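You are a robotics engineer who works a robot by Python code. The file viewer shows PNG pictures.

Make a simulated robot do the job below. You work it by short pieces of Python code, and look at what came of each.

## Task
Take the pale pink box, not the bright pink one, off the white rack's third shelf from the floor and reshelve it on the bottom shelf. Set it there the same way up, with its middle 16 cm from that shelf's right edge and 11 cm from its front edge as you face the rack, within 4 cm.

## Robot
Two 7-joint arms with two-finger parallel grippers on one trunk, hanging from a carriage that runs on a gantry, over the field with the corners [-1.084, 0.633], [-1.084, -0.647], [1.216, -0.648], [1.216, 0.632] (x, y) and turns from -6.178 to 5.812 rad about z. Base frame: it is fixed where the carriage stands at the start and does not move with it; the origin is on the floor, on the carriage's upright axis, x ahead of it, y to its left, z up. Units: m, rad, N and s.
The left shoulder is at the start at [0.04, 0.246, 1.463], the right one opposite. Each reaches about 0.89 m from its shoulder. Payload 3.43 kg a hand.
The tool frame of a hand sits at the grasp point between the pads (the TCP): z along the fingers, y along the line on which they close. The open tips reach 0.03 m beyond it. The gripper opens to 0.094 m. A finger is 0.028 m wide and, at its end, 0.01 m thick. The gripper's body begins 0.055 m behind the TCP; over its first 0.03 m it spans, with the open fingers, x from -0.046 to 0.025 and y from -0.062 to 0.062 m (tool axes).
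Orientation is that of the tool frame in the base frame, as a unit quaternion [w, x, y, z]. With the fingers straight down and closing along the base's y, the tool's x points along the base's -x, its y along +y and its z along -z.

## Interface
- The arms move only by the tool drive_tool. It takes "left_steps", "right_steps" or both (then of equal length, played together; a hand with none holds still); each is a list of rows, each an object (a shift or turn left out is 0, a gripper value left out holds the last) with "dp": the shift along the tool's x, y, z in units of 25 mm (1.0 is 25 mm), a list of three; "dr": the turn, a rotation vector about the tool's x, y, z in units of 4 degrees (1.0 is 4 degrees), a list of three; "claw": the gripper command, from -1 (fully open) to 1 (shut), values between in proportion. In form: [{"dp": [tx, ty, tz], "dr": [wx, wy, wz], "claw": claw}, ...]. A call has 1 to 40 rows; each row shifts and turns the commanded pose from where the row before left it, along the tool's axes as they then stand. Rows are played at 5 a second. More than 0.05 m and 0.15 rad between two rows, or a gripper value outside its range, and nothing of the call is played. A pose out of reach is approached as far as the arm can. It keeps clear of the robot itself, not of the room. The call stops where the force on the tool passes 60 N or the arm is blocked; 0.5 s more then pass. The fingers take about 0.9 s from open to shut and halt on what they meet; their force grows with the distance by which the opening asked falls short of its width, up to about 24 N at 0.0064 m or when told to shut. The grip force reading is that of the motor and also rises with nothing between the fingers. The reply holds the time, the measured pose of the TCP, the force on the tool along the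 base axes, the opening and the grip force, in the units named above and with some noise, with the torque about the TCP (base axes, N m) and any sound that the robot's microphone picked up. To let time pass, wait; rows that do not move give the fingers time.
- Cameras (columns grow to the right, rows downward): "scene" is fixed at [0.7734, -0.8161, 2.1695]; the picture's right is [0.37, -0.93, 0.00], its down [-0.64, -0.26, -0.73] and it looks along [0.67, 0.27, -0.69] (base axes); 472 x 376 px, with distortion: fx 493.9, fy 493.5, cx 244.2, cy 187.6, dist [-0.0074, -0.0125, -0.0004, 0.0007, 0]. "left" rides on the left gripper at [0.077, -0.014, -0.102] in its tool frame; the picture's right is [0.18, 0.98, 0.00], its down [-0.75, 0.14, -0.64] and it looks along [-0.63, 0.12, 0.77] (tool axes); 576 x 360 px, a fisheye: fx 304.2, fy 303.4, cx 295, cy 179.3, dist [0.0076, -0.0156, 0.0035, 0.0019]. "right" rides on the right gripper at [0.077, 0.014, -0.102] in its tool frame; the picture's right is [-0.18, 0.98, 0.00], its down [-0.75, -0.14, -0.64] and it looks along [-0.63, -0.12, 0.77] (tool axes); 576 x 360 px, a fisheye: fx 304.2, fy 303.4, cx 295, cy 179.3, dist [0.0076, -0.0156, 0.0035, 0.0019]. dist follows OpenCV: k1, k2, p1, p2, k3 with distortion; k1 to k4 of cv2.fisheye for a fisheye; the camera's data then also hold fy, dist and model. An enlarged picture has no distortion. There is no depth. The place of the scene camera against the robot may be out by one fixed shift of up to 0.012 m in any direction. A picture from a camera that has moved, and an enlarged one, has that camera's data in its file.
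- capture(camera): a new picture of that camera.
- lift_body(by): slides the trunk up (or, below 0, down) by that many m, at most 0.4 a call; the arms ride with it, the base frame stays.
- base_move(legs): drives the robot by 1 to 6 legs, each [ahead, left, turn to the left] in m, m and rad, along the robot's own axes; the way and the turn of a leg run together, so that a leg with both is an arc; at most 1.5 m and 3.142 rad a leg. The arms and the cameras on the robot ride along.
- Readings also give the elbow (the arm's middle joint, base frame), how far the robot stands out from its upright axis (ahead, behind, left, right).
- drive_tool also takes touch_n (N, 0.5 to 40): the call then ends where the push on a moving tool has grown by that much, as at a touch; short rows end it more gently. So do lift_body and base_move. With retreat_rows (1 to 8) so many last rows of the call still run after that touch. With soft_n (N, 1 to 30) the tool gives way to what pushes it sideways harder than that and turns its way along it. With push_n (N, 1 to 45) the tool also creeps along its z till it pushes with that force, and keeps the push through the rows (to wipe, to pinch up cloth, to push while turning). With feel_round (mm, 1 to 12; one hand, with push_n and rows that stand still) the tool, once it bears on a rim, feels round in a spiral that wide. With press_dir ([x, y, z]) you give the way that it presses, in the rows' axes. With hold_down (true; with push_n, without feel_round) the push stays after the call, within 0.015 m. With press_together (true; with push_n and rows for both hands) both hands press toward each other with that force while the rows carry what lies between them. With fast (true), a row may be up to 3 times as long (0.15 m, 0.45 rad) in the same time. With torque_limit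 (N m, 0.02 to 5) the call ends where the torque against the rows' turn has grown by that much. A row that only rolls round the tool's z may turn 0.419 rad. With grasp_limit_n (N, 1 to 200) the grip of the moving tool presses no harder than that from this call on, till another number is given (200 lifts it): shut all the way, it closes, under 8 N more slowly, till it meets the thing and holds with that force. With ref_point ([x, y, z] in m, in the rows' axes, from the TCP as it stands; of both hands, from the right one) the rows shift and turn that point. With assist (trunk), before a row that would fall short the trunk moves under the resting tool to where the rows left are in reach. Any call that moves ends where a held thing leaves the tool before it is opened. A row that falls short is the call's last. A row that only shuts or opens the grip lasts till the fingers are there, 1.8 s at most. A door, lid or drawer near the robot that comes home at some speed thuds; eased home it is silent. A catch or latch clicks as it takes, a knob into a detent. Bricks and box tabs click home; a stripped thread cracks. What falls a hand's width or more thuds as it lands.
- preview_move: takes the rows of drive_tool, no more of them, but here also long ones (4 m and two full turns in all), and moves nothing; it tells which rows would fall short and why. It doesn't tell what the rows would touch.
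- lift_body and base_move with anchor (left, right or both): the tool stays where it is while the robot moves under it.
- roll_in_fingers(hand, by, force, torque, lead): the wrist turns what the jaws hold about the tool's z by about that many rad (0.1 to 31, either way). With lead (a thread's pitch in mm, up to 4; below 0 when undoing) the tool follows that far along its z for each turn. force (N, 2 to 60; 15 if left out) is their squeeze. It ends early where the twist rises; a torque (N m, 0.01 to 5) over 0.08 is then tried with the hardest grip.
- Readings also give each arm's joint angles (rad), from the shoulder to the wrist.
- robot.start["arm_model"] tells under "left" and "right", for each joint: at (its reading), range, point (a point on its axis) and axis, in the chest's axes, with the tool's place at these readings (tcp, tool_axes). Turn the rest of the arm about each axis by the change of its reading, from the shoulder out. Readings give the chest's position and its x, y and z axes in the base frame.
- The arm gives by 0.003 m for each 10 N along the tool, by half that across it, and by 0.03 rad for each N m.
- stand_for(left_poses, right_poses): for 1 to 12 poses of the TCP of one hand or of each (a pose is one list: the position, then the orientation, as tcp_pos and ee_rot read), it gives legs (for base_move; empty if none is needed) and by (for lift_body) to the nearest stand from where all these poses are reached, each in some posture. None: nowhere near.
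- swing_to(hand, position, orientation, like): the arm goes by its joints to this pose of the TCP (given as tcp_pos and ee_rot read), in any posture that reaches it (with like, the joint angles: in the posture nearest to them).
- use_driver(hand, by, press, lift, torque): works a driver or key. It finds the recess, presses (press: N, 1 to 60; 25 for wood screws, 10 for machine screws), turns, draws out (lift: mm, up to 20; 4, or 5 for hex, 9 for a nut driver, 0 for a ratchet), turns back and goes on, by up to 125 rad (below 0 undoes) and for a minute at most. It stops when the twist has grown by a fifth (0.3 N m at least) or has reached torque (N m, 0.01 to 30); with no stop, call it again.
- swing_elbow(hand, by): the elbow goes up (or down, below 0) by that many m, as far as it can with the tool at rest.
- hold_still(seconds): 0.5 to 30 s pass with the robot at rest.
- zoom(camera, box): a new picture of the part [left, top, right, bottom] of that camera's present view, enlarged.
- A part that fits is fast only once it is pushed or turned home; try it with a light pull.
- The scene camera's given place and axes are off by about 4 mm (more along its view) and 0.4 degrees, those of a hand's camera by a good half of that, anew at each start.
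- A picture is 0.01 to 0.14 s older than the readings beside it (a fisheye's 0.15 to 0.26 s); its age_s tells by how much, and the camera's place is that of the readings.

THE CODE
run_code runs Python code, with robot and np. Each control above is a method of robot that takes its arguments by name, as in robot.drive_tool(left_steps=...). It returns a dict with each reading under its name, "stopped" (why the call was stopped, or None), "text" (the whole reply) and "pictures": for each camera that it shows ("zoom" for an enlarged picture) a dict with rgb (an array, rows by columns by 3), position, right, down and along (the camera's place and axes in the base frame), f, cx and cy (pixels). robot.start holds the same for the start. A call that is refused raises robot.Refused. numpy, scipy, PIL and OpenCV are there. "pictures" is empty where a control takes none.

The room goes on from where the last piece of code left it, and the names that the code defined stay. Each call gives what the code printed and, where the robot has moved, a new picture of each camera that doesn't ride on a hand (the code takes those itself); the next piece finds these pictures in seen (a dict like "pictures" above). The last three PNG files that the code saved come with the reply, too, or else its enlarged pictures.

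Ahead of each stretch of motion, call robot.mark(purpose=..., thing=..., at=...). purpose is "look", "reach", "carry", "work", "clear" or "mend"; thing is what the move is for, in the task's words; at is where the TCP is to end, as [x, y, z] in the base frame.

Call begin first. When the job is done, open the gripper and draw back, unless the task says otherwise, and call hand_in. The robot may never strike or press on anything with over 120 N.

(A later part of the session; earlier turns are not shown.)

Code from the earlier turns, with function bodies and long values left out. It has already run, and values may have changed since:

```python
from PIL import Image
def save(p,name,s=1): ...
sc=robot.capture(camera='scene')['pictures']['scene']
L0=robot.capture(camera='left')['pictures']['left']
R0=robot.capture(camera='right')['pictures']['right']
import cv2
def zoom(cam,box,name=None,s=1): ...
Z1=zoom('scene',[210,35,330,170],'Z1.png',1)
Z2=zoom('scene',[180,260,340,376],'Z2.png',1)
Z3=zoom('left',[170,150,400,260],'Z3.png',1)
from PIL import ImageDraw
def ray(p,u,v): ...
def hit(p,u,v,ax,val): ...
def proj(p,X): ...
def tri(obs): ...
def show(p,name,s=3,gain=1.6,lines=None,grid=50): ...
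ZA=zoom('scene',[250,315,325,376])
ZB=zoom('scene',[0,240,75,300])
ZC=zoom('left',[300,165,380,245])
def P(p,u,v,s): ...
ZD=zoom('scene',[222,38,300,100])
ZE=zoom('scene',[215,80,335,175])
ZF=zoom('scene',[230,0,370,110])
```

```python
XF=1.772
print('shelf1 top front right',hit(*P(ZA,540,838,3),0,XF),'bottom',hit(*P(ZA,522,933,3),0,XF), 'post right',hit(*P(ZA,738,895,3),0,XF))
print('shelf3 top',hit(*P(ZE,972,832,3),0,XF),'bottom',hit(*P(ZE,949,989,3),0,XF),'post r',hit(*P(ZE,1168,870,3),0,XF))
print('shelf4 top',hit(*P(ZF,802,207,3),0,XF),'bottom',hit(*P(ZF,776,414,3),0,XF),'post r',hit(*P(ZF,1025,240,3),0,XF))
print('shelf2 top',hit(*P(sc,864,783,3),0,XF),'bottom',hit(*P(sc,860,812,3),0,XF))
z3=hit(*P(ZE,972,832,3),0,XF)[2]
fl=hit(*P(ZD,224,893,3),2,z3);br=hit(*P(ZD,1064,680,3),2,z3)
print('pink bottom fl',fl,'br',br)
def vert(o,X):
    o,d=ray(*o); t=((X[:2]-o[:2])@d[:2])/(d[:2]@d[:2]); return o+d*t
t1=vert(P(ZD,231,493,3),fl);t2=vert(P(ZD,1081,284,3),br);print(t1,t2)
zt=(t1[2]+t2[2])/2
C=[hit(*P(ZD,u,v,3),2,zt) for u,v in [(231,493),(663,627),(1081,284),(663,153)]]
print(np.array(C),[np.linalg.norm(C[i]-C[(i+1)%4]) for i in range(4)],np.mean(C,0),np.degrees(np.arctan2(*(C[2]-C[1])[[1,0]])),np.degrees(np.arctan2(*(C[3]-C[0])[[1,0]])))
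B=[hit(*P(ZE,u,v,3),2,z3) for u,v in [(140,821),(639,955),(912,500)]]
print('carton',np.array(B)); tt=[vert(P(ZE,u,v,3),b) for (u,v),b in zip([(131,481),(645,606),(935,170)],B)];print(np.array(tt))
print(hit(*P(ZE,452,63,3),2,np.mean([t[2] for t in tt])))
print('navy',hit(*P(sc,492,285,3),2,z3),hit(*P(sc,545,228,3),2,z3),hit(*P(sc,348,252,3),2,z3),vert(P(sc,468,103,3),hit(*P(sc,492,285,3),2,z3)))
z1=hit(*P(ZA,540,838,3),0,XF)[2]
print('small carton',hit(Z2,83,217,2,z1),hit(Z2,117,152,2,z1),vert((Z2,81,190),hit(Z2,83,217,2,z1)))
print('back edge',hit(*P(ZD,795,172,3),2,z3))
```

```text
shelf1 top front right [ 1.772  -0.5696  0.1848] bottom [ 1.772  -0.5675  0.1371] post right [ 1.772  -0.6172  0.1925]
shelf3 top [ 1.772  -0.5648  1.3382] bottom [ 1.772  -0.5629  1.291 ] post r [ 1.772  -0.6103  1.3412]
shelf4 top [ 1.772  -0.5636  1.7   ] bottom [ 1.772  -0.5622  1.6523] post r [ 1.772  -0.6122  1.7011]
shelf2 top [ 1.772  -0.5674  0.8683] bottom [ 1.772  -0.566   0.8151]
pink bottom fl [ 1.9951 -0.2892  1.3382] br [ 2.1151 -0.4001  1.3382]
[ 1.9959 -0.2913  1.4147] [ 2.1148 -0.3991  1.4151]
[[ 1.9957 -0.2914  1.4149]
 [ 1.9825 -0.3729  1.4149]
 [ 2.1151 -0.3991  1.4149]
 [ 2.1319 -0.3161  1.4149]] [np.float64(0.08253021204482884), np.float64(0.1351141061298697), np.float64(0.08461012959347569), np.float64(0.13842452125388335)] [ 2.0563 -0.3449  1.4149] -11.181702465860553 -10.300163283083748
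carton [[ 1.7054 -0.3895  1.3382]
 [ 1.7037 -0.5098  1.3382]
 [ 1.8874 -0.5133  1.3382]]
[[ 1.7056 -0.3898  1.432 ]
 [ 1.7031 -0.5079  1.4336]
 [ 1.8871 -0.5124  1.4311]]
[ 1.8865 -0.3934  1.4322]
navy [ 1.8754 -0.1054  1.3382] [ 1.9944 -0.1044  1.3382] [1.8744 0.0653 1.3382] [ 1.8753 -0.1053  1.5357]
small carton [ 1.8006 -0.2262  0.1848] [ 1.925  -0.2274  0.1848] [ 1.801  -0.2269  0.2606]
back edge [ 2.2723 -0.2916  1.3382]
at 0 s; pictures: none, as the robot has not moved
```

```python
from scipy.spatial.transform import Rotation as Rot, Slerp
from scipy.optimize import least_squares
print('right wall base',hit(*P(L0,125,270,2),2,0),hit(*P(L0,165,390,2),2,0),hit(*P(L0,95,130,2),2,0))
print('left wall base',hit(*P(L0,900,0,2),2,0),hit(*P(L0,810,255,2),2,0))
print('bin base',hit(*P(L0,162,283,2),2,0))
print('table leg foot',hit(*P(L0,225,82,2),2,0))
print('table corner',tri([P(L0,80,207,2),P(R0,200,575,2)]), hit(*P(L0,80,207,2),2,0.75),hit(*P(L0,58,30,2),2,0.75),hit(*P(R0,0,205,2),2,0.75),hit(*P(R0,195,490,2),2,0.75))
AM=robot.start['arm_model']
def fk(q,hand='left'):
    m=AM[hand];R=np.eye(3);t=np.zeros(3);pts=[];axs=[]
    for i in range(7):
        p=np.array(m['point'][i]);a=np.array(m['axis'][i]);a=a/np.linalg.norm(a)
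        pts.append(R@p+t);axs.append(R@a)
        Ri=Rot.from_rotvec(a*(q[i]-m['at'][i])).as_matrix()
        t=t+R@(p-Ri@p);R=R@Ri
    return R@np.array(m['tcp'])+t,R@np.array(m['tool_axes']).T,np.array(pts),np.array(axs)
p,R,pts,axs=fk(np.zeros(7));print(p,R,pts,axs,sep='\n')
p,R,pts,axs=fk([0,0,0,1.57,0,0,0]);print(p,R,pts,sep='\n')
def toolR(yaw,pitch,top=False):
    y,pt=np.radians(yaw),np.radians(pitch)
    z=np.array([np.cos(y)*np.cos(pt),np.sin(y)*np.cos(pt),-np.sin(pt)]);yy=np.array([-np.sin(y),np.cos(y),0])
    if top: yy=-yy
    return np.column_stack([np.cross(yy,z),yy,z])
def quat(R): q=Rot.from_matrix(R).as_quat(); return [float(q[3]),*map(float,q[:3])]
def qR(q): return Rot.from_quat([q[1],q[2],q[3],q[0]]).as_matrix()
for top in (False,True):
    poses=[[2.034,-0.341,1.395]+quat(toolR(-10.7,40,top)),[1.63,-0.26,1.42]+quat(toolR(-10.7,40,top))]
    print(top,robot.stand_for(left_poses=poses)['text'])
    print(top,robot.stand_for(left_poses=[[1.86,-0.408,0.24]+quat(toolR(0,40,top))])['text'])
```

```text
right wall base [ 1.6903 -1.481   0.    ] [ 2.3338 -1.4647  0.    ] [ 1.102  -1.4858 -0.    ]
left wall base [0.3651 0.9847 0.    ] [1.2319 1.0043 0.    ]
bin base [ 1.7299 -1.2958  0.    ]
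table leg foot [ 0.9364 -0.893   0.    ]
table corner (array([ 0.9596, -0.9087,  0.7471]), [0.0516, 0.0516]) [ 0.9749 -0.8463  0.75  ] [ 0.5941 -0.8282  0.75  ] [ 0.388  -0.8268  0.75  ] [ 0.7699 -0.8257  0.75  ]
[ 0.0401  0.2462 -0.89  ]
[[-1.     -0.0001  0.0001]
 [-0.0001  1.     -0.    ]
 [-0.0001 -0.     -1.    ]]
[[ 0.04    0.1732  0.    ]
 [ 0.04    0.2462  0.    ]
 [ 0.04    0.2462 -0.1017]
 [ 0.0713  0.2461 -0.3388]
 [ 0.04    0.2461 -0.6219]
 [ 0.0401  0.2462 -0.7   ]
 [ 0.0401  0.2462 -0.755 ]]
[[ 0.     -1.      0.    ]
 [ 1.      0.      0.    ]
 [ 0.      0.      1.    ]
 [ 0.     -1.      0.    ]
 [ 1.      0.      0.    ]
 [ 0.0001 -1.     -0.    ]
 [-0.0001  0.      1.    ]]
[ 0.6225  0.2462 -0.3705]
[[-0.0007 -0.0001  1.    ]
 [-0.0001  1.      0.0001]
 [-1.     -0.0001 -0.0007]]
[[ 0.04    0.1732  0.    ]
 [ 0.04    0.2462  0.    ]
 [ 0.04    0.2462 -0.1017]
 [ 0.0713  0.2461 -0.3388]
 [ 0.3543  0.2461 -0.3703]
 [ 0.4325  0.2462 -0.3703]
 [ 0.4875  0.2462 -0.3704]]
False legs: [[1.2, -0.6, 0.0], [0.0, 0.0, -0.524]]
by: -0.1
False legs: [[1.2, -0.45, 0.0], [0.0, 0.0, -1.047]]
by: -0.6
True legs: [[1.2, -0.6, 0.0], [0.0, 0.0, -0.524]]
by: -0.1
True legs: [[1.2, -0.45, 0.0], [0.0, 0.0, -1.047]]
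by: -0.6
at 0 s; pictures: scene
```

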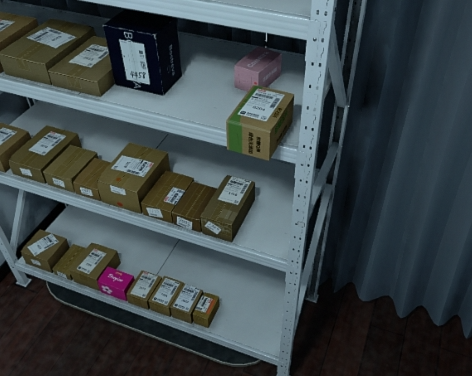

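```python
def Rz(a): return Rot.from_rotvec([0,0,a]).as_matrix()
def ik_family(pw,Rw,base,h,hand='right',n=60,seed=0):
    Rb=Rz(base[2]);c=np.array([base[0],base[1],h])
    p=Rb.T@(np.array(pw)-c);R=Rb.T@Rw
    rg=np.array(AM[hand]['range']);rng=np.random.default_rng(seed);out=[]
    for k in range(n):
        q0=rg[:,0]+(rg[:,1]-rg[:,0])*(0.15+0.7*rng.random(7))
        def f(q):
            a,B,_,_=fk(q,hand);return np.r_[a-p,0.3*Rot.from_matrix(B@R.T).as_rotvec()]
        s=least_squares(f,q0,bounds=(rg[:,0],rg[:,1]),max_nfev=60)
        if s.cost<1e-8:
            pts=fk(s.x,hand)[2]@Rb.T+c;out.append((s.x,pts))
    out.sort(key=lambda o:o[1][3][2]);return out
def rows_between(p0,R0,poses):
    rows=[];p,R=np.array(p0,float),R0
    for w in poses:
        p1,R1=np.array(w[0],float),w[1]
        r={'dp':[float(x) for x in R.T@(p1-p)/0.025],'dr':[float(x) for x in np.degrees(Rot.from_matrix(R.T@R1).as_rotvec())/4]}
        if len(w)>2 and w[2] is not None:r['claw']=w[2]
        rows.append(r);p,R=p1,R1
    return rows
base=(1.17,0.05,0.55);H=1.465
Rg=toolR(-10.7,40)
for name,pw,Rw,h in [('ready',[1.62,-0.262,1.42],Rg,H),('grasp',[2.034,-0.341,1.395],Rg,H),('place',[1.86,-0.408,0.24],toolR(-5,40),0.85)]:
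    F=ik_family(pw,Rw,base,h,n=24);print(name,len(F))
    for q,pts in F[::max(1,len(F)//6)]: print('  ',q.round(2),'elb',pts[3].round(3),'w5',pts[4].round(3),'w6',pts[5].round(3))
def to_now(pw,Rw,base,h):
    Rb=Rz(base[2]);return Rb.T@(np.array(pw)-[base[0],base[1],h])+[0,0.001,1.4648],Rb.T@Rw
seq=[to_now([1.62,-0.262,1.42],Rg,base,H),to_now([2.034,-0.341,1.395],Rg,base,H),to_now([1.62,-0.25,1.42],Rg,base,H),to_now([1.62,-0.36,0.33],toolR(-5,40),base,0.85),to_now([1.86,-0.408,0.235],toolR(-5,40),base,0.85)]
print([s[0] for s in seq])
print(robot.preview_move(right_steps=rows_between(robot.start['right_tcp_pos'],qR(robot.start['right_ee_rot']),seq))['text'])
```

```text
ready 0
grasp 15
   [ 0.82  0.6   0.64  1.34 -0.01 -1.44 -0.16] elb [ 1.622 -0.205  1.299] w5 [ 1.837 -0.292  1.465] w6 [ 1.891 -0.314  1.517]
   [ 0.86  0.57  0.6   1.33  0.35 -1.43 -0.49] elb [ 1.629 -0.189  1.306] w5 [ 1.846 -0.268  1.472] w6 [ 1.891 -0.314  1.517]
   [ 0.78  0.85  0.56  1.2  -0.98 -1.29  0.87] elb [ 1.614 -0.277  1.333] w5 [ 1.834 -0.362  1.494] w6 [ 1.891 -0.314  1.517]
   [ 0.78  0.87  0.54  1.2  -1.01 -1.27  0.92] elb [ 1.613 -0.282  1.337] w5 [ 1.834 -0.364  1.497] w6 [ 1.891 -0.314  1.517]
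   [ 0.77  1.08  0.24  1.14 -1.17 -1.01  1.3 ] elb [ 1.6   -0.33   1.377] w5 [ 1.837 -0.369  1.53 ] w6 [ 1.891 -0.314  1.517]
   [ 1.13  1.38 -0.63  1.16 -1.11 -0.58  1.71] elb [ 1.576 -0.376  1.454] w5 [ 1.838 -0.347  1.564] w6 [ 1.891 -0.314  1.517]
   [ 1.76  0.26  1.43  1.19  1.04 -0.42 -2.18] elb [ 1.661 -0.076  1.53 ] w5 [ 1.854 -0.28   1.577] w6 [ 1.891 -0.314  1.517]
   [-0.36  2.27 -0.31  1.32 -0.38  0.09  2.62] elb [ 1.559 -0.312  1.651] w5 [ 1.829 -0.299  1.562] w6 [ 1.891 -0.314  1.517]
place 8
   [ 0.14  0.36  1.19  0.72 -0.45 -0.29 -0.26] elb [ 1.456 -0.236  0.548] w5 [ 1.644 -0.383  0.394] w6 [ 1.715 -0.395  0.362]
   [ 0.03  0.43  0.89  0.74 -0.39 -0.17  0.07] elb [ 1.442 -0.265  0.553] w5 [ 1.648 -0.39   0.401] w6 [ 1.715 -0.395  0.362]
   [ 0.03  0.43  0.89  0.74 -0.39 -0.17  0.07] elb [ 1.442 -0.265  0.553] w5 [ 1.648 -0.39   0.401] w6 [ 1.715 -0.395  0.362]
   [ 0.35  0.3   1.66  0.72 -0.44 -0.5  -0.8 ] elb [ 1.491 -0.195  0.554] w5 [ 1.648 -0.362  0.386] w6 [ 1.715 -0.395  0.362]
   [-0.06  0.52  0.62  0.76 -0.31 -0.09  0.37] elb [ 1.436 -0.291  0.563] w5 [ 1.651 -0.392  0.407] w6 [ 1.715 -0.395  0.362]
   [ 0.47  0.3   1.89  0.74 -0.38 -0.61 -1.1 ] elb [ 1.514 -0.179  0.565] w5 [ 1.656 -0.35   0.388] w6 [ 1.715 -0.395  0.362]
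   [-0.12  0.6   0.39  0.77 -0.21 -0.04  0.62] elb [ 1.436 -0.312  0.576] w5 [ 1.654 -0.392  0.411] w6 [ 1.715 -0.395  0.362]
   [ 0.11  1.02 -1.1   0.75  0.32 -0.1   1.87] elb [ 1.507 -0.354  0.653] w5 [ 1.657 -0.398  0.414] w6 [ 1.715 -0.395  0.362]
[array([ 0.2206, -0.5002,  1.4198]), array([ 0.5322, -0.7839,  1.3948]), array([ 0.2268, -0.49  ,  1.4198]), array([ 0.1693, -0.5837,  0.9448]), array([ 0.3489, -0.7501,  0.8498])]
right hand would fall short: row 1, 2, 3, 4 (row 1: joint 4, 5 at its end (1 is at the shoulder); short by 0.266 m and 0.576 rad; another posture of the arm reaches the last pose; with assist the robot looks for a place from which the rows are in reach)
at 0 s; pictures: scene
```

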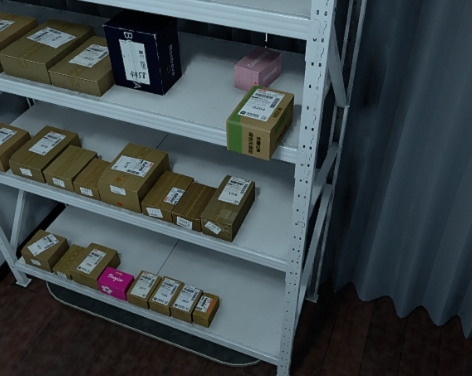

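```python
PITCH=37
Rg=toolR(-10.7,PITCH)
def base_for(S,h): return (S[0]-0.04*np.cos(h)-0.246*np.sin(h),S[1]-0.04*np.sin(h)+0.246*np.cos(h),h)
def dense(p0,R0,way,step=0.04,astep=0.12):
    out=[];p,R=np.array(p0,float),R0
    for w in way:
        p1,R1=np.array(w[0],float),w[1]
        rv=Rot.from_matrix(R.T@R1).as_rotvec()
        n=max(1,int(np.ceil(max(np.linalg.norm(p1-p)/step,np.linalg.norm(rv)/astep))))
        for k in range(1,n+1): out.append((p+(p1-p)*k/n,R@Rot.from_rotvec(rv*k/n).as_matrix()))
        p,R=p1,R1
    return out
for S,h in [((1.32,0.02),0.4),((1.30,-0.03),0.4),((1.28,-0.08),0.35),((1.34,0.06),0.42)]:
    base=base_for(S,h);print(S,np.round(base,3))
    seq=[to_now([1.70,-0.278,1.42],Rg,base,H),to_now([2.034,-0.341,1.395],Rg,base,H),to_now([1.80,-0.28,1.42],Rg,base,H),to_now([1.70,-0.28,1.42],Rg,base,H),to_now([1.63,-0.28,1.42],Rg,base,H)]
    r=robot.preview_move(right_steps=rows_between(robot.start['right_tcp_pos'],qR(robot.start['right_ee_rot']),seq))
    print(seq[0][0],r['text'],list(r.keys()))
    F=ik_family([1.63,-0.28,1.42],Rg,base,H,n=16)
    for q,pts in F[::max(1,len(F)//4)]: print('  ',q.round(2),'elb',pts[3].round(3),'w5',pts[4].round(3),'w6',pts[5].round(3))
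```

```text
(1.32, 0.02) [1.187 0.231 0.4  ]
[ 0.274  -0.6675  1.4198] every row is in reach ['stopped', 'text', 'every row is in reach', 'pictures']
   [ 1.9   2.42 -1.11  2.32 -1.4  -0.11  1.97] elb [ 1.206 -0.294  1.402] w5 [ 1.42  -0.249  1.584] w6 [ 1.481 -0.252  1.534]
   [ 1.57  2.55 -1.1   2.34 -1.06 -0.04  2.01] elb [ 1.157 -0.278  1.479] w5 [ 1.42  -0.243  1.582] w6 [ 1.481 -0.252  1.534]
   [ 1.57  2.55 -1.1   2.34 -1.06 -0.04  2.02] elb [ 1.157 -0.278  1.48 ] w5 [ 1.42  -0.243  1.582] w6 [ 1.481 -0.252  1.534]
(1.3, -0.03) [1.167 0.181 0.4  ]
[ 0.3118 -0.6292  1.4198] every row is in reach ['stopped', 'text', 'every row is in reach', 'pictures']
   [ 1.88  2.3  -1.1   2.42 -1.44 -0.18  2.18] elb [ 1.221 -0.357  1.416] w5 [ 1.423 -0.253  1.587] w6 [ 1.481 -0.252  1.534]
   [ 1.8   2.33 -1.08  2.43 -1.38 -0.17  2.18] elb [ 1.209 -0.356  1.43 ] w5 [ 1.423 -0.252  1.587] w6 [ 1.481 -0.252  1.534]
   [ 1.61  2.41 -1.04  2.43 -1.2  -0.14  2.2 ] elb [ 1.181 -0.349  1.472] w5 [ 1.422 -0.25   1.586] w6 [ 1.481 -0.252  1.534]
(1.28, -0.08) [1.158 0.137 0.35 ]
[ 0.3666 -0.575   1.4198] every row is in reach ['stopped', 'text', 'every row is in reach', 'pictures']
   [ 1.7   2.13 -1.04  2.5  -1.42 -0.24  2.42] elb [ 1.234 -0.417  1.46 ] w5 [ 1.427 -0.254  1.591] w6 [ 1.481 -0.252  1.534]
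   [ 1.34  2.28 -0.9   2.51 -1.13 -0.21  2.44] elb [ 1.192 -0.402  1.529] w5 [ 1.426 -0.252  1.59 ] w6 [ 1.481 -0.252  1.534]
   [ 1.21  2.36 -0.87  2.51 -0.99 -0.2   2.45] elb [ 1.178 -0.39   1.563] w5 [ 1.426 -0.251  1.59 ] w6 [ 1.481 -0.252  1.534]
   [ 1.21  2.36 -0.87  2.51 -0.99 -0.2   2.45] elb [ 1.178 -0.389  1.564] w5 [ 1.426 -0.251  1.59 ] w6 [ 1.481 -0.252  1.534]
   [ 1.2   2.36 -0.87  2.51 -0.99 -0.2   2.45] elb [ 1.178 -0.389  1.564] w5 [ 1.426 -0.251  1.59 ] w6 [ 1.481 -0.252  1.534]
   [ 2.55 -0.1   1.55  2.51  1.2  -0.22  2.66] elb [ 1.457 -0.013  1.747] w5 [ 1.428 -0.25   1.592] w6 [ 1.481 -0.252  1.534]
(1.34, 0.06) [1.203 0.268 0.42 ]
[ 0.2309 -0.7004  1.4198] every row is in reach ['stopped', 'text', 'every row is in reach', 'pictures']
   [ 1.99  2.47 -1.09  2.22 -1.47 -0.08  1.8 ] elb [ 1.221 -0.247  1.378] w5 [ 1.419 -0.246  1.582] w6 [ 1.481 -0.252  1.534]
   [ 1.99  2.47 -1.09  2.22 -1.46 -0.08  1.8 ] elb [ 1.221 -0.247  1.378] w5 [ 1.419 -0.246  1.582] w6 [ 1.481 -0.252  1.534]
   [ 1.98  2.47 -1.09  2.22 -1.46 -0.08  1.8 ] elb [ 1.221 -0.247  1.378] w5 [ 1.419 -0.246  1.582] w6 [ 1.481 -0.252  1.534]
   [ 1.97  2.48 -1.09  2.22 -1.45 -0.08  1.81] elb [ 1.218 -0.247  1.381] w5 [ 1.419 -0.246  1.582] w6 [ 1.481 -0.252  1.534]
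   [2.96 0.29 1.31 2.25 1.07 0.03 2.38] elb [ 1.437 -0.034  1.777] w5 [ 1.419 -0.239  1.58 ] w6 [ 1.481 -0.252  1.534]
at 0 s; pictures: scene
```

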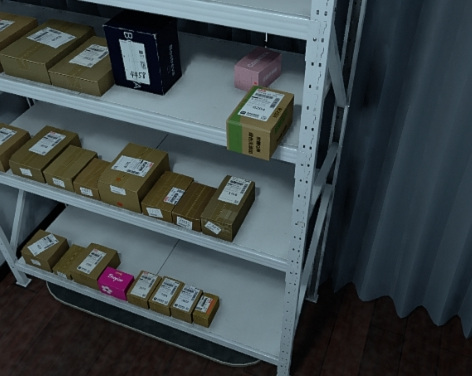

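```python
OBS={'carton':([1.704,-0.513,1.338],[1.887,-0.39,1.433]),'navy':([1.875,-0.105,1.338],[1.995,0.066,1.536]),'beam4':([1.772,-0.62,1.652],[2.27,0.9,1.70]),'shelf3':([1.772,-0.62,1.29],[2.27,0.9,1.338]),'shelf2':([1.772,-0.62,0.818],[2.27,0.9,0.868]),'shelf1':([1.772,-0.62,0.135],[2.27,0.9,0.185]),'post':([1.77,-0.62,0],[1.81,-0.563,2.0]),'small':([1.80,-0.227,0.185],[1.925,0.5,0.27])}
def clear(pts,tcp):
    chain=[pts[1],pts[3],pts[4],pts[5],np.array(tcp)+(pts[5]-tcp)*0.35]
    X=np.vstack([np.linspace(chain[i],chain[i+1],15) for i in range(4)])
    return {k:round(float(np.min(np.linalg.norm(np.maximum(0,np.maximum(np.array(a)-X,X-np.array(b))),axis=1))),3) for k,(a,b) in OBS.items()}
Rg=toolR(-10.7,35)
for S,h,HH in [((1.29,-0.05),0.38,1.465),((1.29,-0.05),0.38,1.60)]:
    base=base_for(S,h);print(base,HH)
    for pw in ([2.034,-0.341,1.395],[1.92,-0.32,1.40],[1.66,-0.27,1.42]):
        F=[f for f in ik_family(pw,Rg,base,HH,n=30) if f[0][2]<0.9 and f[0][6]>-1]
        print(pw)
        for q,pts in F[::max(1,len(F)//5)]:
            c=clear(pts,pw);print('  ',q.round(2),'elb',pts[3].round(2),'w5',pts[4].round(3),[c[k] for k in('carton','navy','beam4','shelf3')])
```

```text
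(np.float64(1.161606979101346), np.float64(0.1636146815753022), 0.38) 1.465
[2.034, -0.341, 1.395]
   [ 1.03  0.63  0.58  0.97 -0.16 -1.17 -0.16] elb [ 1.59 -0.16  1.35] w5 [ 1.819 -0.288  1.463] [0.089, 0.187, 0.148, 0.092]
   [ 1.    0.84  0.32  0.88 -0.64 -1.02  0.49] elb [ 1.57 -0.22  1.37] w5 [ 1.809 -0.33   1.479] [0.076, 0.207, 0.148, 0.095]
   [ 1.1   1.03 -0.13  0.8  -0.84 -0.75  0.93] elb [ 1.56 -0.25  1.41] w5 [ 1.809 -0.342  1.51 ] [0.087, 0.207, 0.142, 0.095]
   [ 1.33  1.15 -0.7   0.78 -0.88 -0.49  1.26] elb [ 1.55 -0.27  1.45] w5 [ 1.813 -0.335  1.534] [0.089, 0.207, 0.118, 0.095]
   [ 1.44  1.18 -0.93  0.79 -0.87 -0.4   1.36] elb [ 1.55 -0.28  1.46] w5 [ 1.814 -0.33   1.54 ] [0.089, 0.207, 0.112, 0.095]
   [-0.93  2.01  0.74  0.89 -0.62  0.03  1.97] elb [ 1.53 -0.27  1.54] w5 [ 1.818 -0.298  1.548] [0.089, 0.201, 0.104, 0.095]
[1.92, -0.32, 1.4]
   [ 0.81  0.4   0.8   1.59 -0.05 -1.5  -0.38] elb [ 1.57 -0.1   1.27] w5 [ 1.728 -0.254  1.453] [0.08, 0.203, 0.143, 0.1]
   [ 0.84  0.39  0.74  1.58  0.32 -1.5  -0.69] elb [ 1.57 -0.1   1.28] w5 [ 1.738 -0.235  1.463] [0.08, 0.189, 0.143, 0.1]
   [ 0.66  0.85  0.62  1.4  -1.34 -1.13  1.16] elb [ 1.53 -0.24  1.32] w5 [ 1.712 -0.347  1.505] [0.076, 0.203, 0.143, 0.1]
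   [-0.27  1.55  0.6   1.49 -0.98 -0.42  1.82] elb [ 1.44 -0.35  1.47] w5 [ 1.708 -0.311  1.556] [0.08, 0.203, 0.115, 0.1]
   [ 1.37  1.58 -1.07  1.49 -0.96 -0.4   1.84] elb [ 1.44 -0.36  1.48] w5 [ 1.708 -0.31   1.557] [0.08, 0.203, 0.114, 0.1]
   [ 0.33  1.67 -0.15  1.51 -0.88 -0.33  1.92] elb [ 1.43 -0.36  1.5 ] w5 [ 1.708 -0.304  1.559] [0.08, 0.203, 0.113, 0.1]
[1.66, -0.27, 1.42]
   [ 1.77  2.17 -1.13  2.42 -1.36 -0.3   2.3 ] elb [ 1.25 -0.39  1.45] w5 [ 1.452 -0.248  1.584] [0.165, 0.31, 0.255, 0.205]
   [ 1.7   2.18 -1.11  2.42 -1.32 -0.29  2.3 ] elb [ 1.24 -0.39  1.46] w5 [ 1.452 -0.248  1.584] [0.165, 0.31, 0.255, 0.205]
   [ 1.39  2.3  -0.99  2.43 -1.06 -0.26  2.33] elb [ 1.21 -0.38  1.52] w5 [ 1.451 -0.245  1.583] [0.165, 0.31, 0.255, 0.205]
   [ 1.16  2.4  -0.95  2.44 -0.85 -0.23  2.36] elb [ 1.19 -0.36  1.57] w5 [ 1.451 -0.243  1.583] [0.165, 0.31, 0.255, 0.205]
   [ 1.05  2.46 -0.94  2.44 -0.74 -0.22  2.37] elb [ 1.18 -0.34  1.6 ] w5 [ 1.45  -0.242  1.583] [0.165, 0.31, 0.255, 0.205]
   [ 1.03  2.48 -0.93  2.44 -0.71 -0.22  2.38] elb [ 1.18 -0.34  1.61] w5 [ 1.45  -0.242  1.583] [0.165, 0.31, 0.255, 0.205]
(np.float64(1.161606979101346), np.float64(0.1636146815753022), 0.38) 1.6
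[2.034, -0.341, 1.395]
   [ 0.77  0.63  0.6   0.91 -0.32 -0.9   0.06] elb [ 1.56 -0.17  1.43] w5 [ 1.807 -0.302  1.482] [0.089, 0.204, 0.148, 0.095]
   [ 0.75  0.68  0.53  0.9  -0.39 -0.87  0.19] elb [ 1.55 -0.19  1.43] w5 [ 1.805 -0.309  1.485] [0.089, 0.207, 0.148, 0.095]
   [ 0.91  0.47  0.83  0.93  0.02 -0.96 -0.51] elb [ 1.58 -0.12  1.44] w5 [ 1.819 -0.269  1.484] [0.089, 0.169, 0.148, 0.095]
   [ 0.83  1.08 -0.33  0.83 -0.64 -0.46  1.12] elb [ 1.53 -0.27  1.51] w5 [ 1.81  -0.33   1.532] [0.089, 0.207, 0.12, 0.095]
   [ 0.9   1.13 -0.55  0.83 -0.63 -0.38  1.25] elb [ 1.53 -0.28  1.52] w5 [ 1.812 -0.327  1.538] [0.089, 0.207, 0.114, 0.095]
   [ 1.17  1.21 -1.1   0.85 -0.57 -0.24  1.53] elb [ 1.53 -0.28  1.56] w5 [ 1.816 -0.318  1.547] [0.089, 0.207, 0.104, 0.095]
   [-1.15  2.04  0.49  0.92 -0.24  0.02  2.26] elb [ 1.55 -0.26  1.64] w5 [ 1.818 -0.299  1.548] [0.089, 0.201, 0.083, 0.095]
[1.92, -0.32, 1.4]
   [ 0.44  0.48  0.86  1.51 -0.72 -1.13  0.4 ] elb [ 1.49 -0.16  1.35] w5 [ 1.699 -0.306  1.474] [0.08, 0.203, 0.143, 0.1]
   [ 0.31  0.67  0.72  1.48 -0.85 -0.99  0.77] elb [ 1.47 -0.22  1.37] w5 [ 1.698 -0.324  1.495] [0.08, 0.203, 0.143, 0.1]
   [-0.07  1.17  0.41  1.5  -0.77 -0.61  1.44] elb [ 1.43 -0.34  1.48] w5 [ 1.704 -0.324  1.541] [0.08, 0.203, 0.13, 0.1]
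   [-0.47  1.45  0.47  1.52 -0.61 -0.44  1.75] elb [ 1.43 -0.36  1.56] w5 [ 1.707 -0.313  1.554] [0.08, 0.203, 0.117, 0.1]
   [ 0.81  1.62 -0.99  1.53 -0.51 -0.37  1.9 ] elb [ 1.43 -0.36  1.61] w5 [ 1.709 -0.307  1.558] [0.08, 0.203, 0.113, 0.1]
[1.66, -0.27, 1.42]
   [ 1.77  2.36 -1.72  2.44 -0.78 -0.59  1.9 ] elb [ 1.19 -0.37  1.55] w5 [ 1.455 -0.273  1.578] [0.165, 0.31, 0.255, 0.205]
   [ 1.37  2.33 -1.59  2.44 -0.5  -0.56  1.97] elb [ 1.2  -0.38  1.64] w5 [ 1.456 -0.271  1.58 ] [0.165, 0.31, 0.255, 0.205]
   [ 1.15  2.33 -1.52  2.45 -0.35 -0.55  2.  ] elb [ 1.21 -0.37  1.69] w5 [ 1.456 -0.269  1.581] [0.165, 0.31, 0.255, 0.205]
   [ 1.13  2.33 -1.51  2.45 -0.33 -0.55  2.01] elb [ 1.21 -0.37  1.69] w5 [ 1.456 -0.269  1.581] [0.165, 0.31, 0.255, 0.205]
   [ 0.78  2.36 -1.39  2.45 -0.09 -0.55  2.07] elb [ 1.25 -0.35  1.76] w5 [ 1.458 -0.268  1.583] [0.165, 0.31, 0.255, 0.205]
at 0 s; pictures: none, as the robot has not moved
```

```python
ST=dict(robot.start)
def upd(r,verbose=True):
    global ST
    if 'right_tcp_pos' in r: ST=r
    if verbose: print(r['text'])
    return r
def cur(): return np.array(ST['right_tcp_pos']),qR(ST['right_ee_rot'])
def armpts():
    A=np.array(ST['chest axes']).T;c=np.array(ST['chest position'])
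    p,R,pts,_=fk(ST['right_joint angles'],'right');return pts@A.T+c,A@p+c
from scipy.interpolate import PchipInterpolator
def smooth(p0,R0,way,vmax=0.04,amax=0.11,nmin=3):
    Ps=np.array([p0]+[w[0] for w in way],float);Rs=Rot.from_matrix([R0]+[w[1] for w in way])
    seg=[max(np.linalg.norm(Ps[i+1]-Ps[i])/vmax,(Rs[i].inv()*Rs[i+1]).magnitude()/amax,1e-3) for i in range(len(way))]
    s=np.r_[0,np.cumsum(seg)];f=PchipInterpolator(s,Ps,axis=0);sl=Slerp(s,Rs)
    n=max(nmin,int(np.ceil(s[-1]))+2)
    w=np.ones(n);ramp=[0.35,0.7]
    for i,x in enumerate(ramp):
        if i<n/2: w[i]=min(w[i],x);w[-1-i]=min(w[-1-i],x)
    t=np.minimum(np.cumsum(w)/w.sum()*s[-1],s[-1])
    return [(f(x),sl(x).as_matrix()) for x in t]
base1=base_for((1.275,-0.08),0.40);print(base1)
Rg=toolR(-10.7,35)
ready=np.array([1.74,-0.26,1.425])
pr,Rr=to_now(ready,Rg,base1,1.4648)
p0,R0=cur()
rows=rows_between(p0,R0,smooth(p0,R0,[(pr,Rr)],vmax=0.045,amax=0.13))
print(pr,len(rows));pv=robot.preview_move(right_steps=rows);print(pv['text'])
if 'every row is in reach' in pv['text']:
    robot.mark(purpose='reach',thing='pale pink box',at=[2.03,-0.34,1.395])
    upd(robot.drive_tool(right_steps=rows))
```

```text
(np.float64(1.1423606480319564), np.float64(0.1310042708323637), 0.4)
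[ 0.3982 -0.5919  1.425 ] 14
every row is in reach
t: 3.4
left_tcp_pos: [0.5156, 0.1429, 1.5539]
left_ee_rot: [0.0, 0.0, 1.0, 0.0]
left_ft_force: [0.8, -1.0, -0.1]
left_torque: [-0.03, 0.02, 0.03]
left_finger_gap: 0.0941
left_grasp_force: 0.1
left_joint angles: [2.637, 0.019, -2.501, 1.199, -1.461, 1.262, 2.258]
left_elbow: [0.2268, 0.2342, 1.7478]
right_tcp_pos: [0.3997, -0.5922, 1.4276]
right_ee_rot: [0.441, 0.254, 0.85, -0.134]
right_ft_force: [-0.3, -0.6, 0.4]
right_torque: [0.0, 0.0, 0.02]
right_finger_gap: 0.0942
right_grasp_force: 0.1
right_joint angles: [1.208, 1.929, -0.817, 2.211, -1.222, -0.407, 2.416]
right_elbow: [-0.0407, -0.5709, 1.5177]
right joints allow a turn about the tool's z of: [0.524, -5.585]
trunk travel left (down, up): [-0.616, 0.165]
robot x, y, heading: [0.0032, -0.0018, 0.002]
stands out: [0.569, 0.117, 0.316, 0.659]
chest position: [-0.0, 0.001, 1.4643]
chest axes: [[1.0, 0.0, 0.0], [0.0, 1.0, 0.0], [0.0, 0.0, 1.0]]
at 3 s; pictures: scene
```

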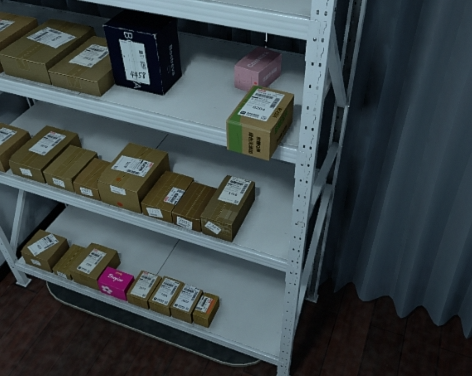

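```python
def boxlines(a,b,col='red'):
    a,b=np.array(a),np.array(b);L=[]
    import itertools
    for c in itertools.product([0,1],repeat=3):
        for i in range(3):
            if c[i]==0:
                d=list(c);d[i]=1
                L.append((np.where(np.array(c),b,a),np.where(np.array(d),b,a),col))
    return L
R1=robot.capture(camera='right')['pictures']['right']
show(R1,'R1.png',2,1.4,lines=sum([boxlines(*OBS[k]) for k in('carton','post','navy')],[]))
print(proj(R1,[1.75,-0.45,1.4]))
```

```text
[514.9454 121.8822]
at 3 s; pictures: R1.png
```

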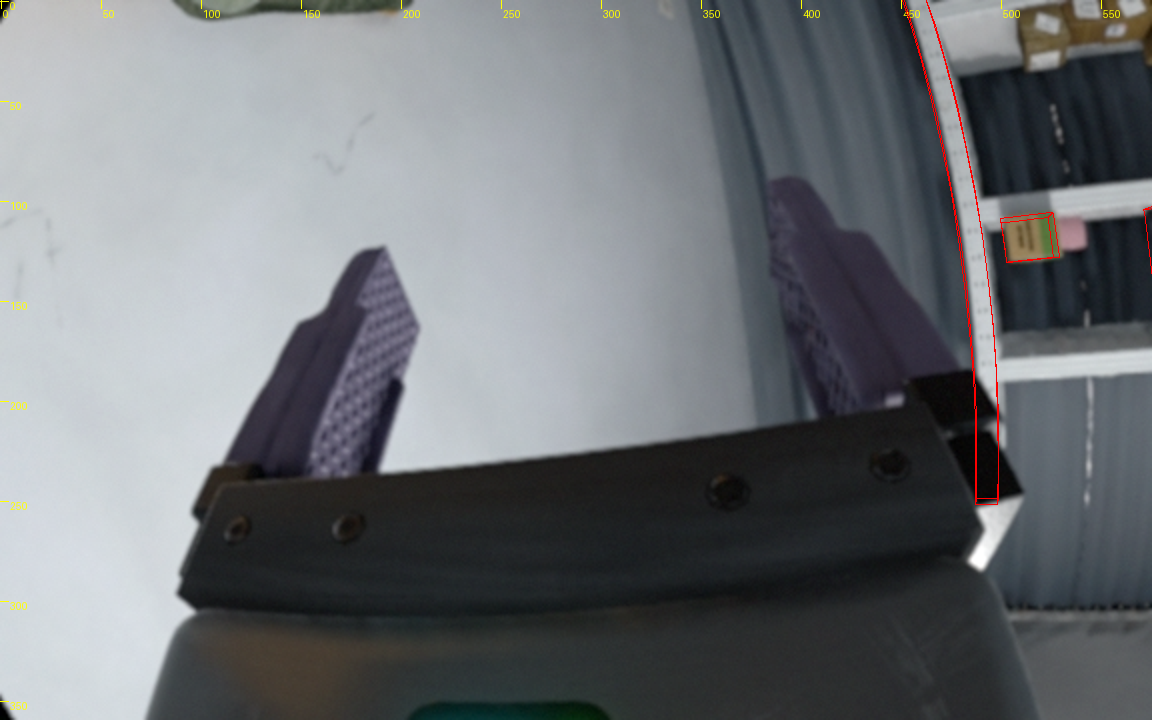

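```python
def base_now():
    A=np.array(ST['chest axes']);c=ST['chest position'];return np.array([c[0],c[1],np.arctan2(A[0][1],A[0][0])])
def leg_to(b):
    b0=base_now();th=b[2]-b0[2];d=(Rz(-b0[2])@[b[0]-b0[0],b[1]-b0[1],0])[:2]
    if abs(th)>1e-6:
        V=np.array([[np.sin(th),-(1-np.cos(th))],[1-np.cos(th),np.sin(th)]])/th;d=np.linalg.solve(V,d)
    return [float(d[0]),float(d[1]),float(th)]
leg=leg_to((1.14,0.14,0.40));print(leg)
robot.mark(purpose='reach',thing='pale pink box',at=[1.74,-0.25,1.427])
upd(robot.base_move(legs=[leg]))
R2=robot.capture(camera='right')['pictures']['right']
def obox(c,yaw,dims,z0,col='lime'):
    return [(Rz(np.radians(yaw))@a+[c[0],c[1],z0],Rz(np.radians(yaw))@b+[c[0],c[1],z0],col) for a,b,_ in boxlines([-dims[0]/2,-dims[1]/2,0],[dims[0]/2,dims[1]/2,dims[2]])]
show(R2,'R2.png',2,1.4,lines=sum([boxlines(*OBS[k]) for k in('carton','navy')],[])+obox([2.056,-0.345],-10.7,[0.136,0.083,0.077],1.338))
S2=robot.capture(camera='scene')['pictures']['scene'];show(S2,'S2.png',3,1.3)
```

```text
[1.1525593116338118, -0.09085829445868425, 0.4]
t: 9.3
left_tcp_pos: [1.5452, 0.4922, 1.5542]
left_ee_rot: [0.0, -0.209, 0.978, -0.001]
left_ft_force: [0.3, -0.2, -0.3]
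left_torque: [0.0, -0.05, 0.0]
left_finger_gap: 0.0941
left_grasp_force: 0.1
left_joint angles: [2.637, 0.019, -2.501, 1.199, -1.461, 1.262, 2.258]
left_elbow: [1.2448, 0.4581, 1.7461]
right_tcp_pos: [1.7405, -0.2269, 1.4265]
right_ee_rot: [0.459, 0.071, 0.885, -0.039]
right_ft_force: [-0.2, -0.9, -0.6]
right_torque: [0.02, 0.01, 0.02]
right_finger_gap: 0.0942
right_grasp_force: 0.1
right_joint angles: [1.206, 1.929, -0.819, 2.211, -1.22, -0.407, 2.416]
right_elbow: [1.3292, -0.3877, 1.516]
trunk travel left (down, up): [-0.616, 0.165]
robot x, y, heading: [1.1327, 0.1511, 0.418]
stands out: [0.569, 0.118, 0.316, 0.659]
chest position: [1.1336, 0.1506, 1.4631]
chest axes: [[0.9127, 0.4087, -0.0002], [-0.4087, 0.9127, 0.0], [0.0002, 0.0001, 1.0]]
at 9 s; pictures: scene, R2.png, S2.png
```

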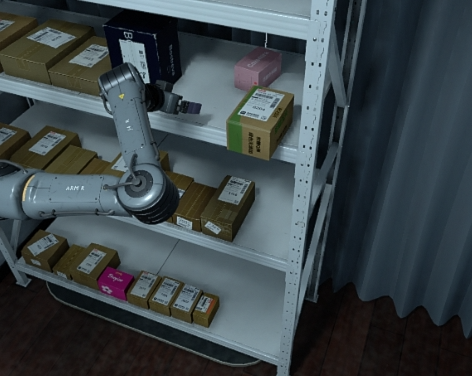

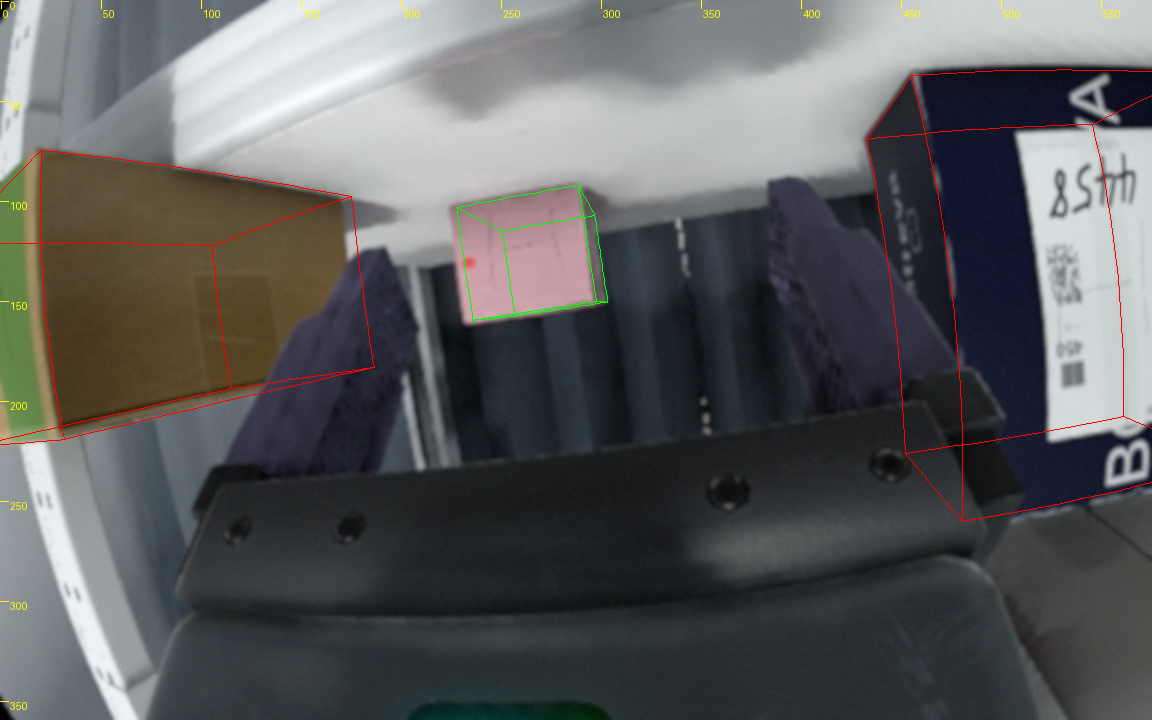

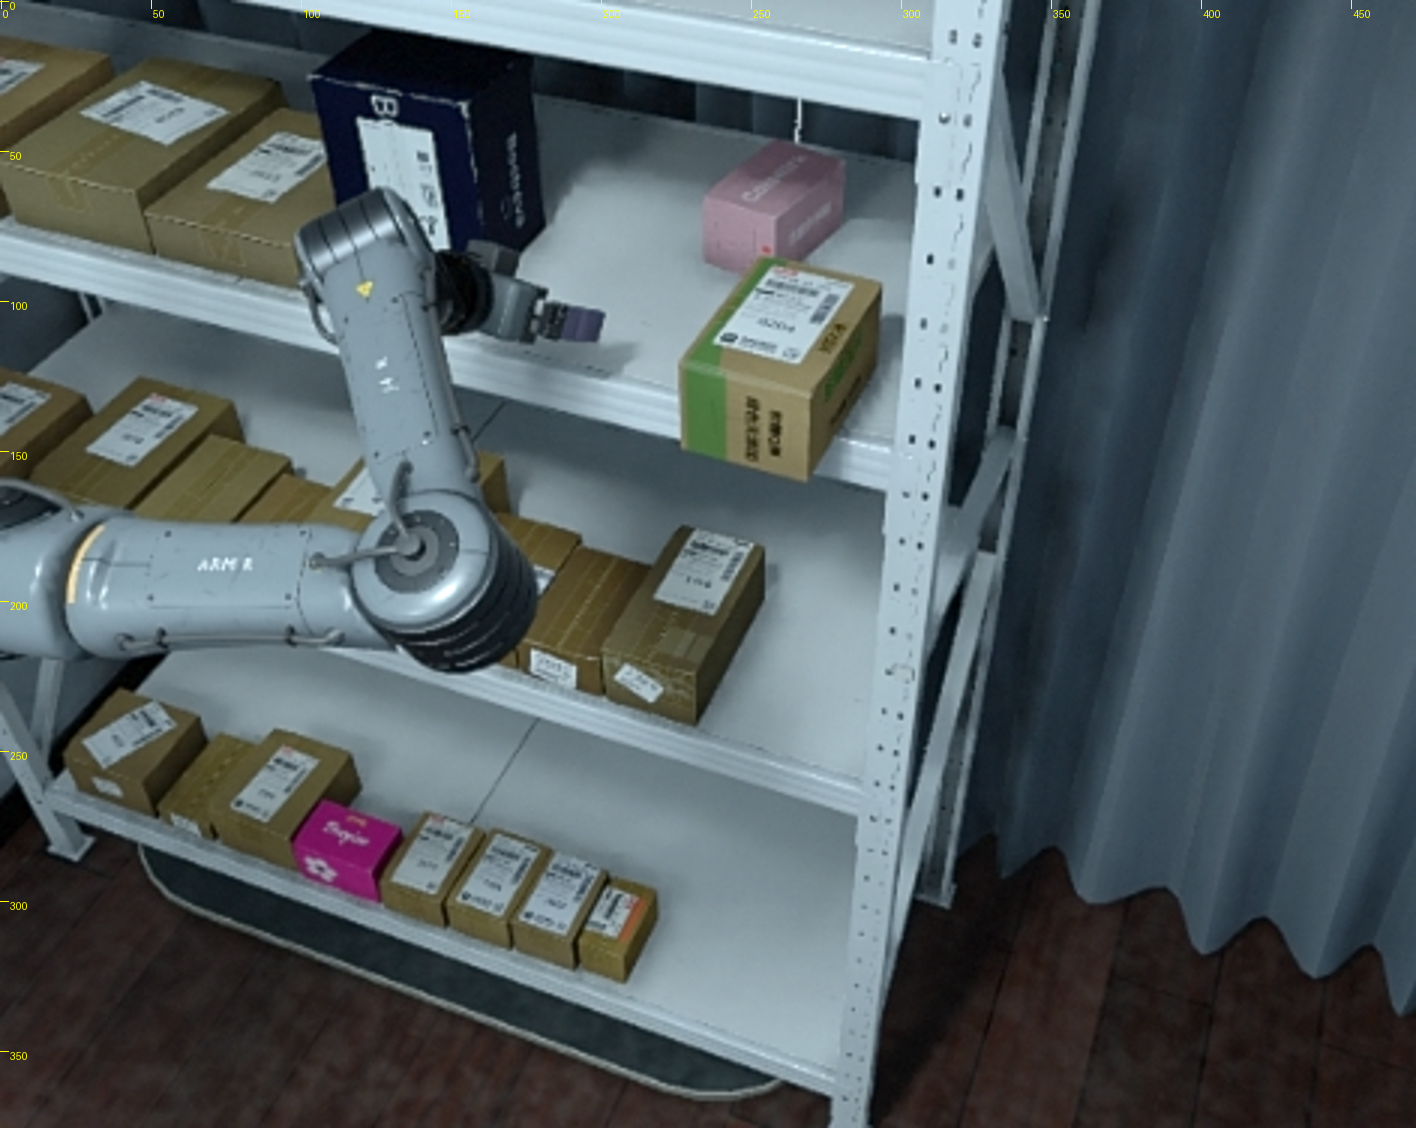

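```python
ZG=zoom('right',[210,70,320,180]);show(ZG,'ZG.png',2,1.3)
pts,t=armpts();print(pts,t)
ZH=zoom('scene',[90,50,210,145]);show(ZH,'ZH.png',3,1.4,lines=[(pts[3],pts[4]),(pts[4],pts[5]),(pts[5],t,'lime'),(pts[4],pts[4]+[0,0,0.05],'yellow')])
ZI=zoom('right',[150,40,440,260]);show(ZI,'ZI.png',2,1.6)
```

```text
[[ 1.2409  0.0089  1.4631]
 [ 1.2707 -0.0578  1.4631]
 [ 1.2793 -0.1583  1.4759]
 [ 1.3276 -0.3887  1.5178]
 [ 1.5392 -0.2151  1.5965]
 [ 1.5872 -0.2025  1.5361]
 [ 1.6315 -0.2099  1.5045]] [ 1.7403 -0.2282  1.4267]
at 9 s; pictures: ZG.png, ZH.png, ZI.png
```

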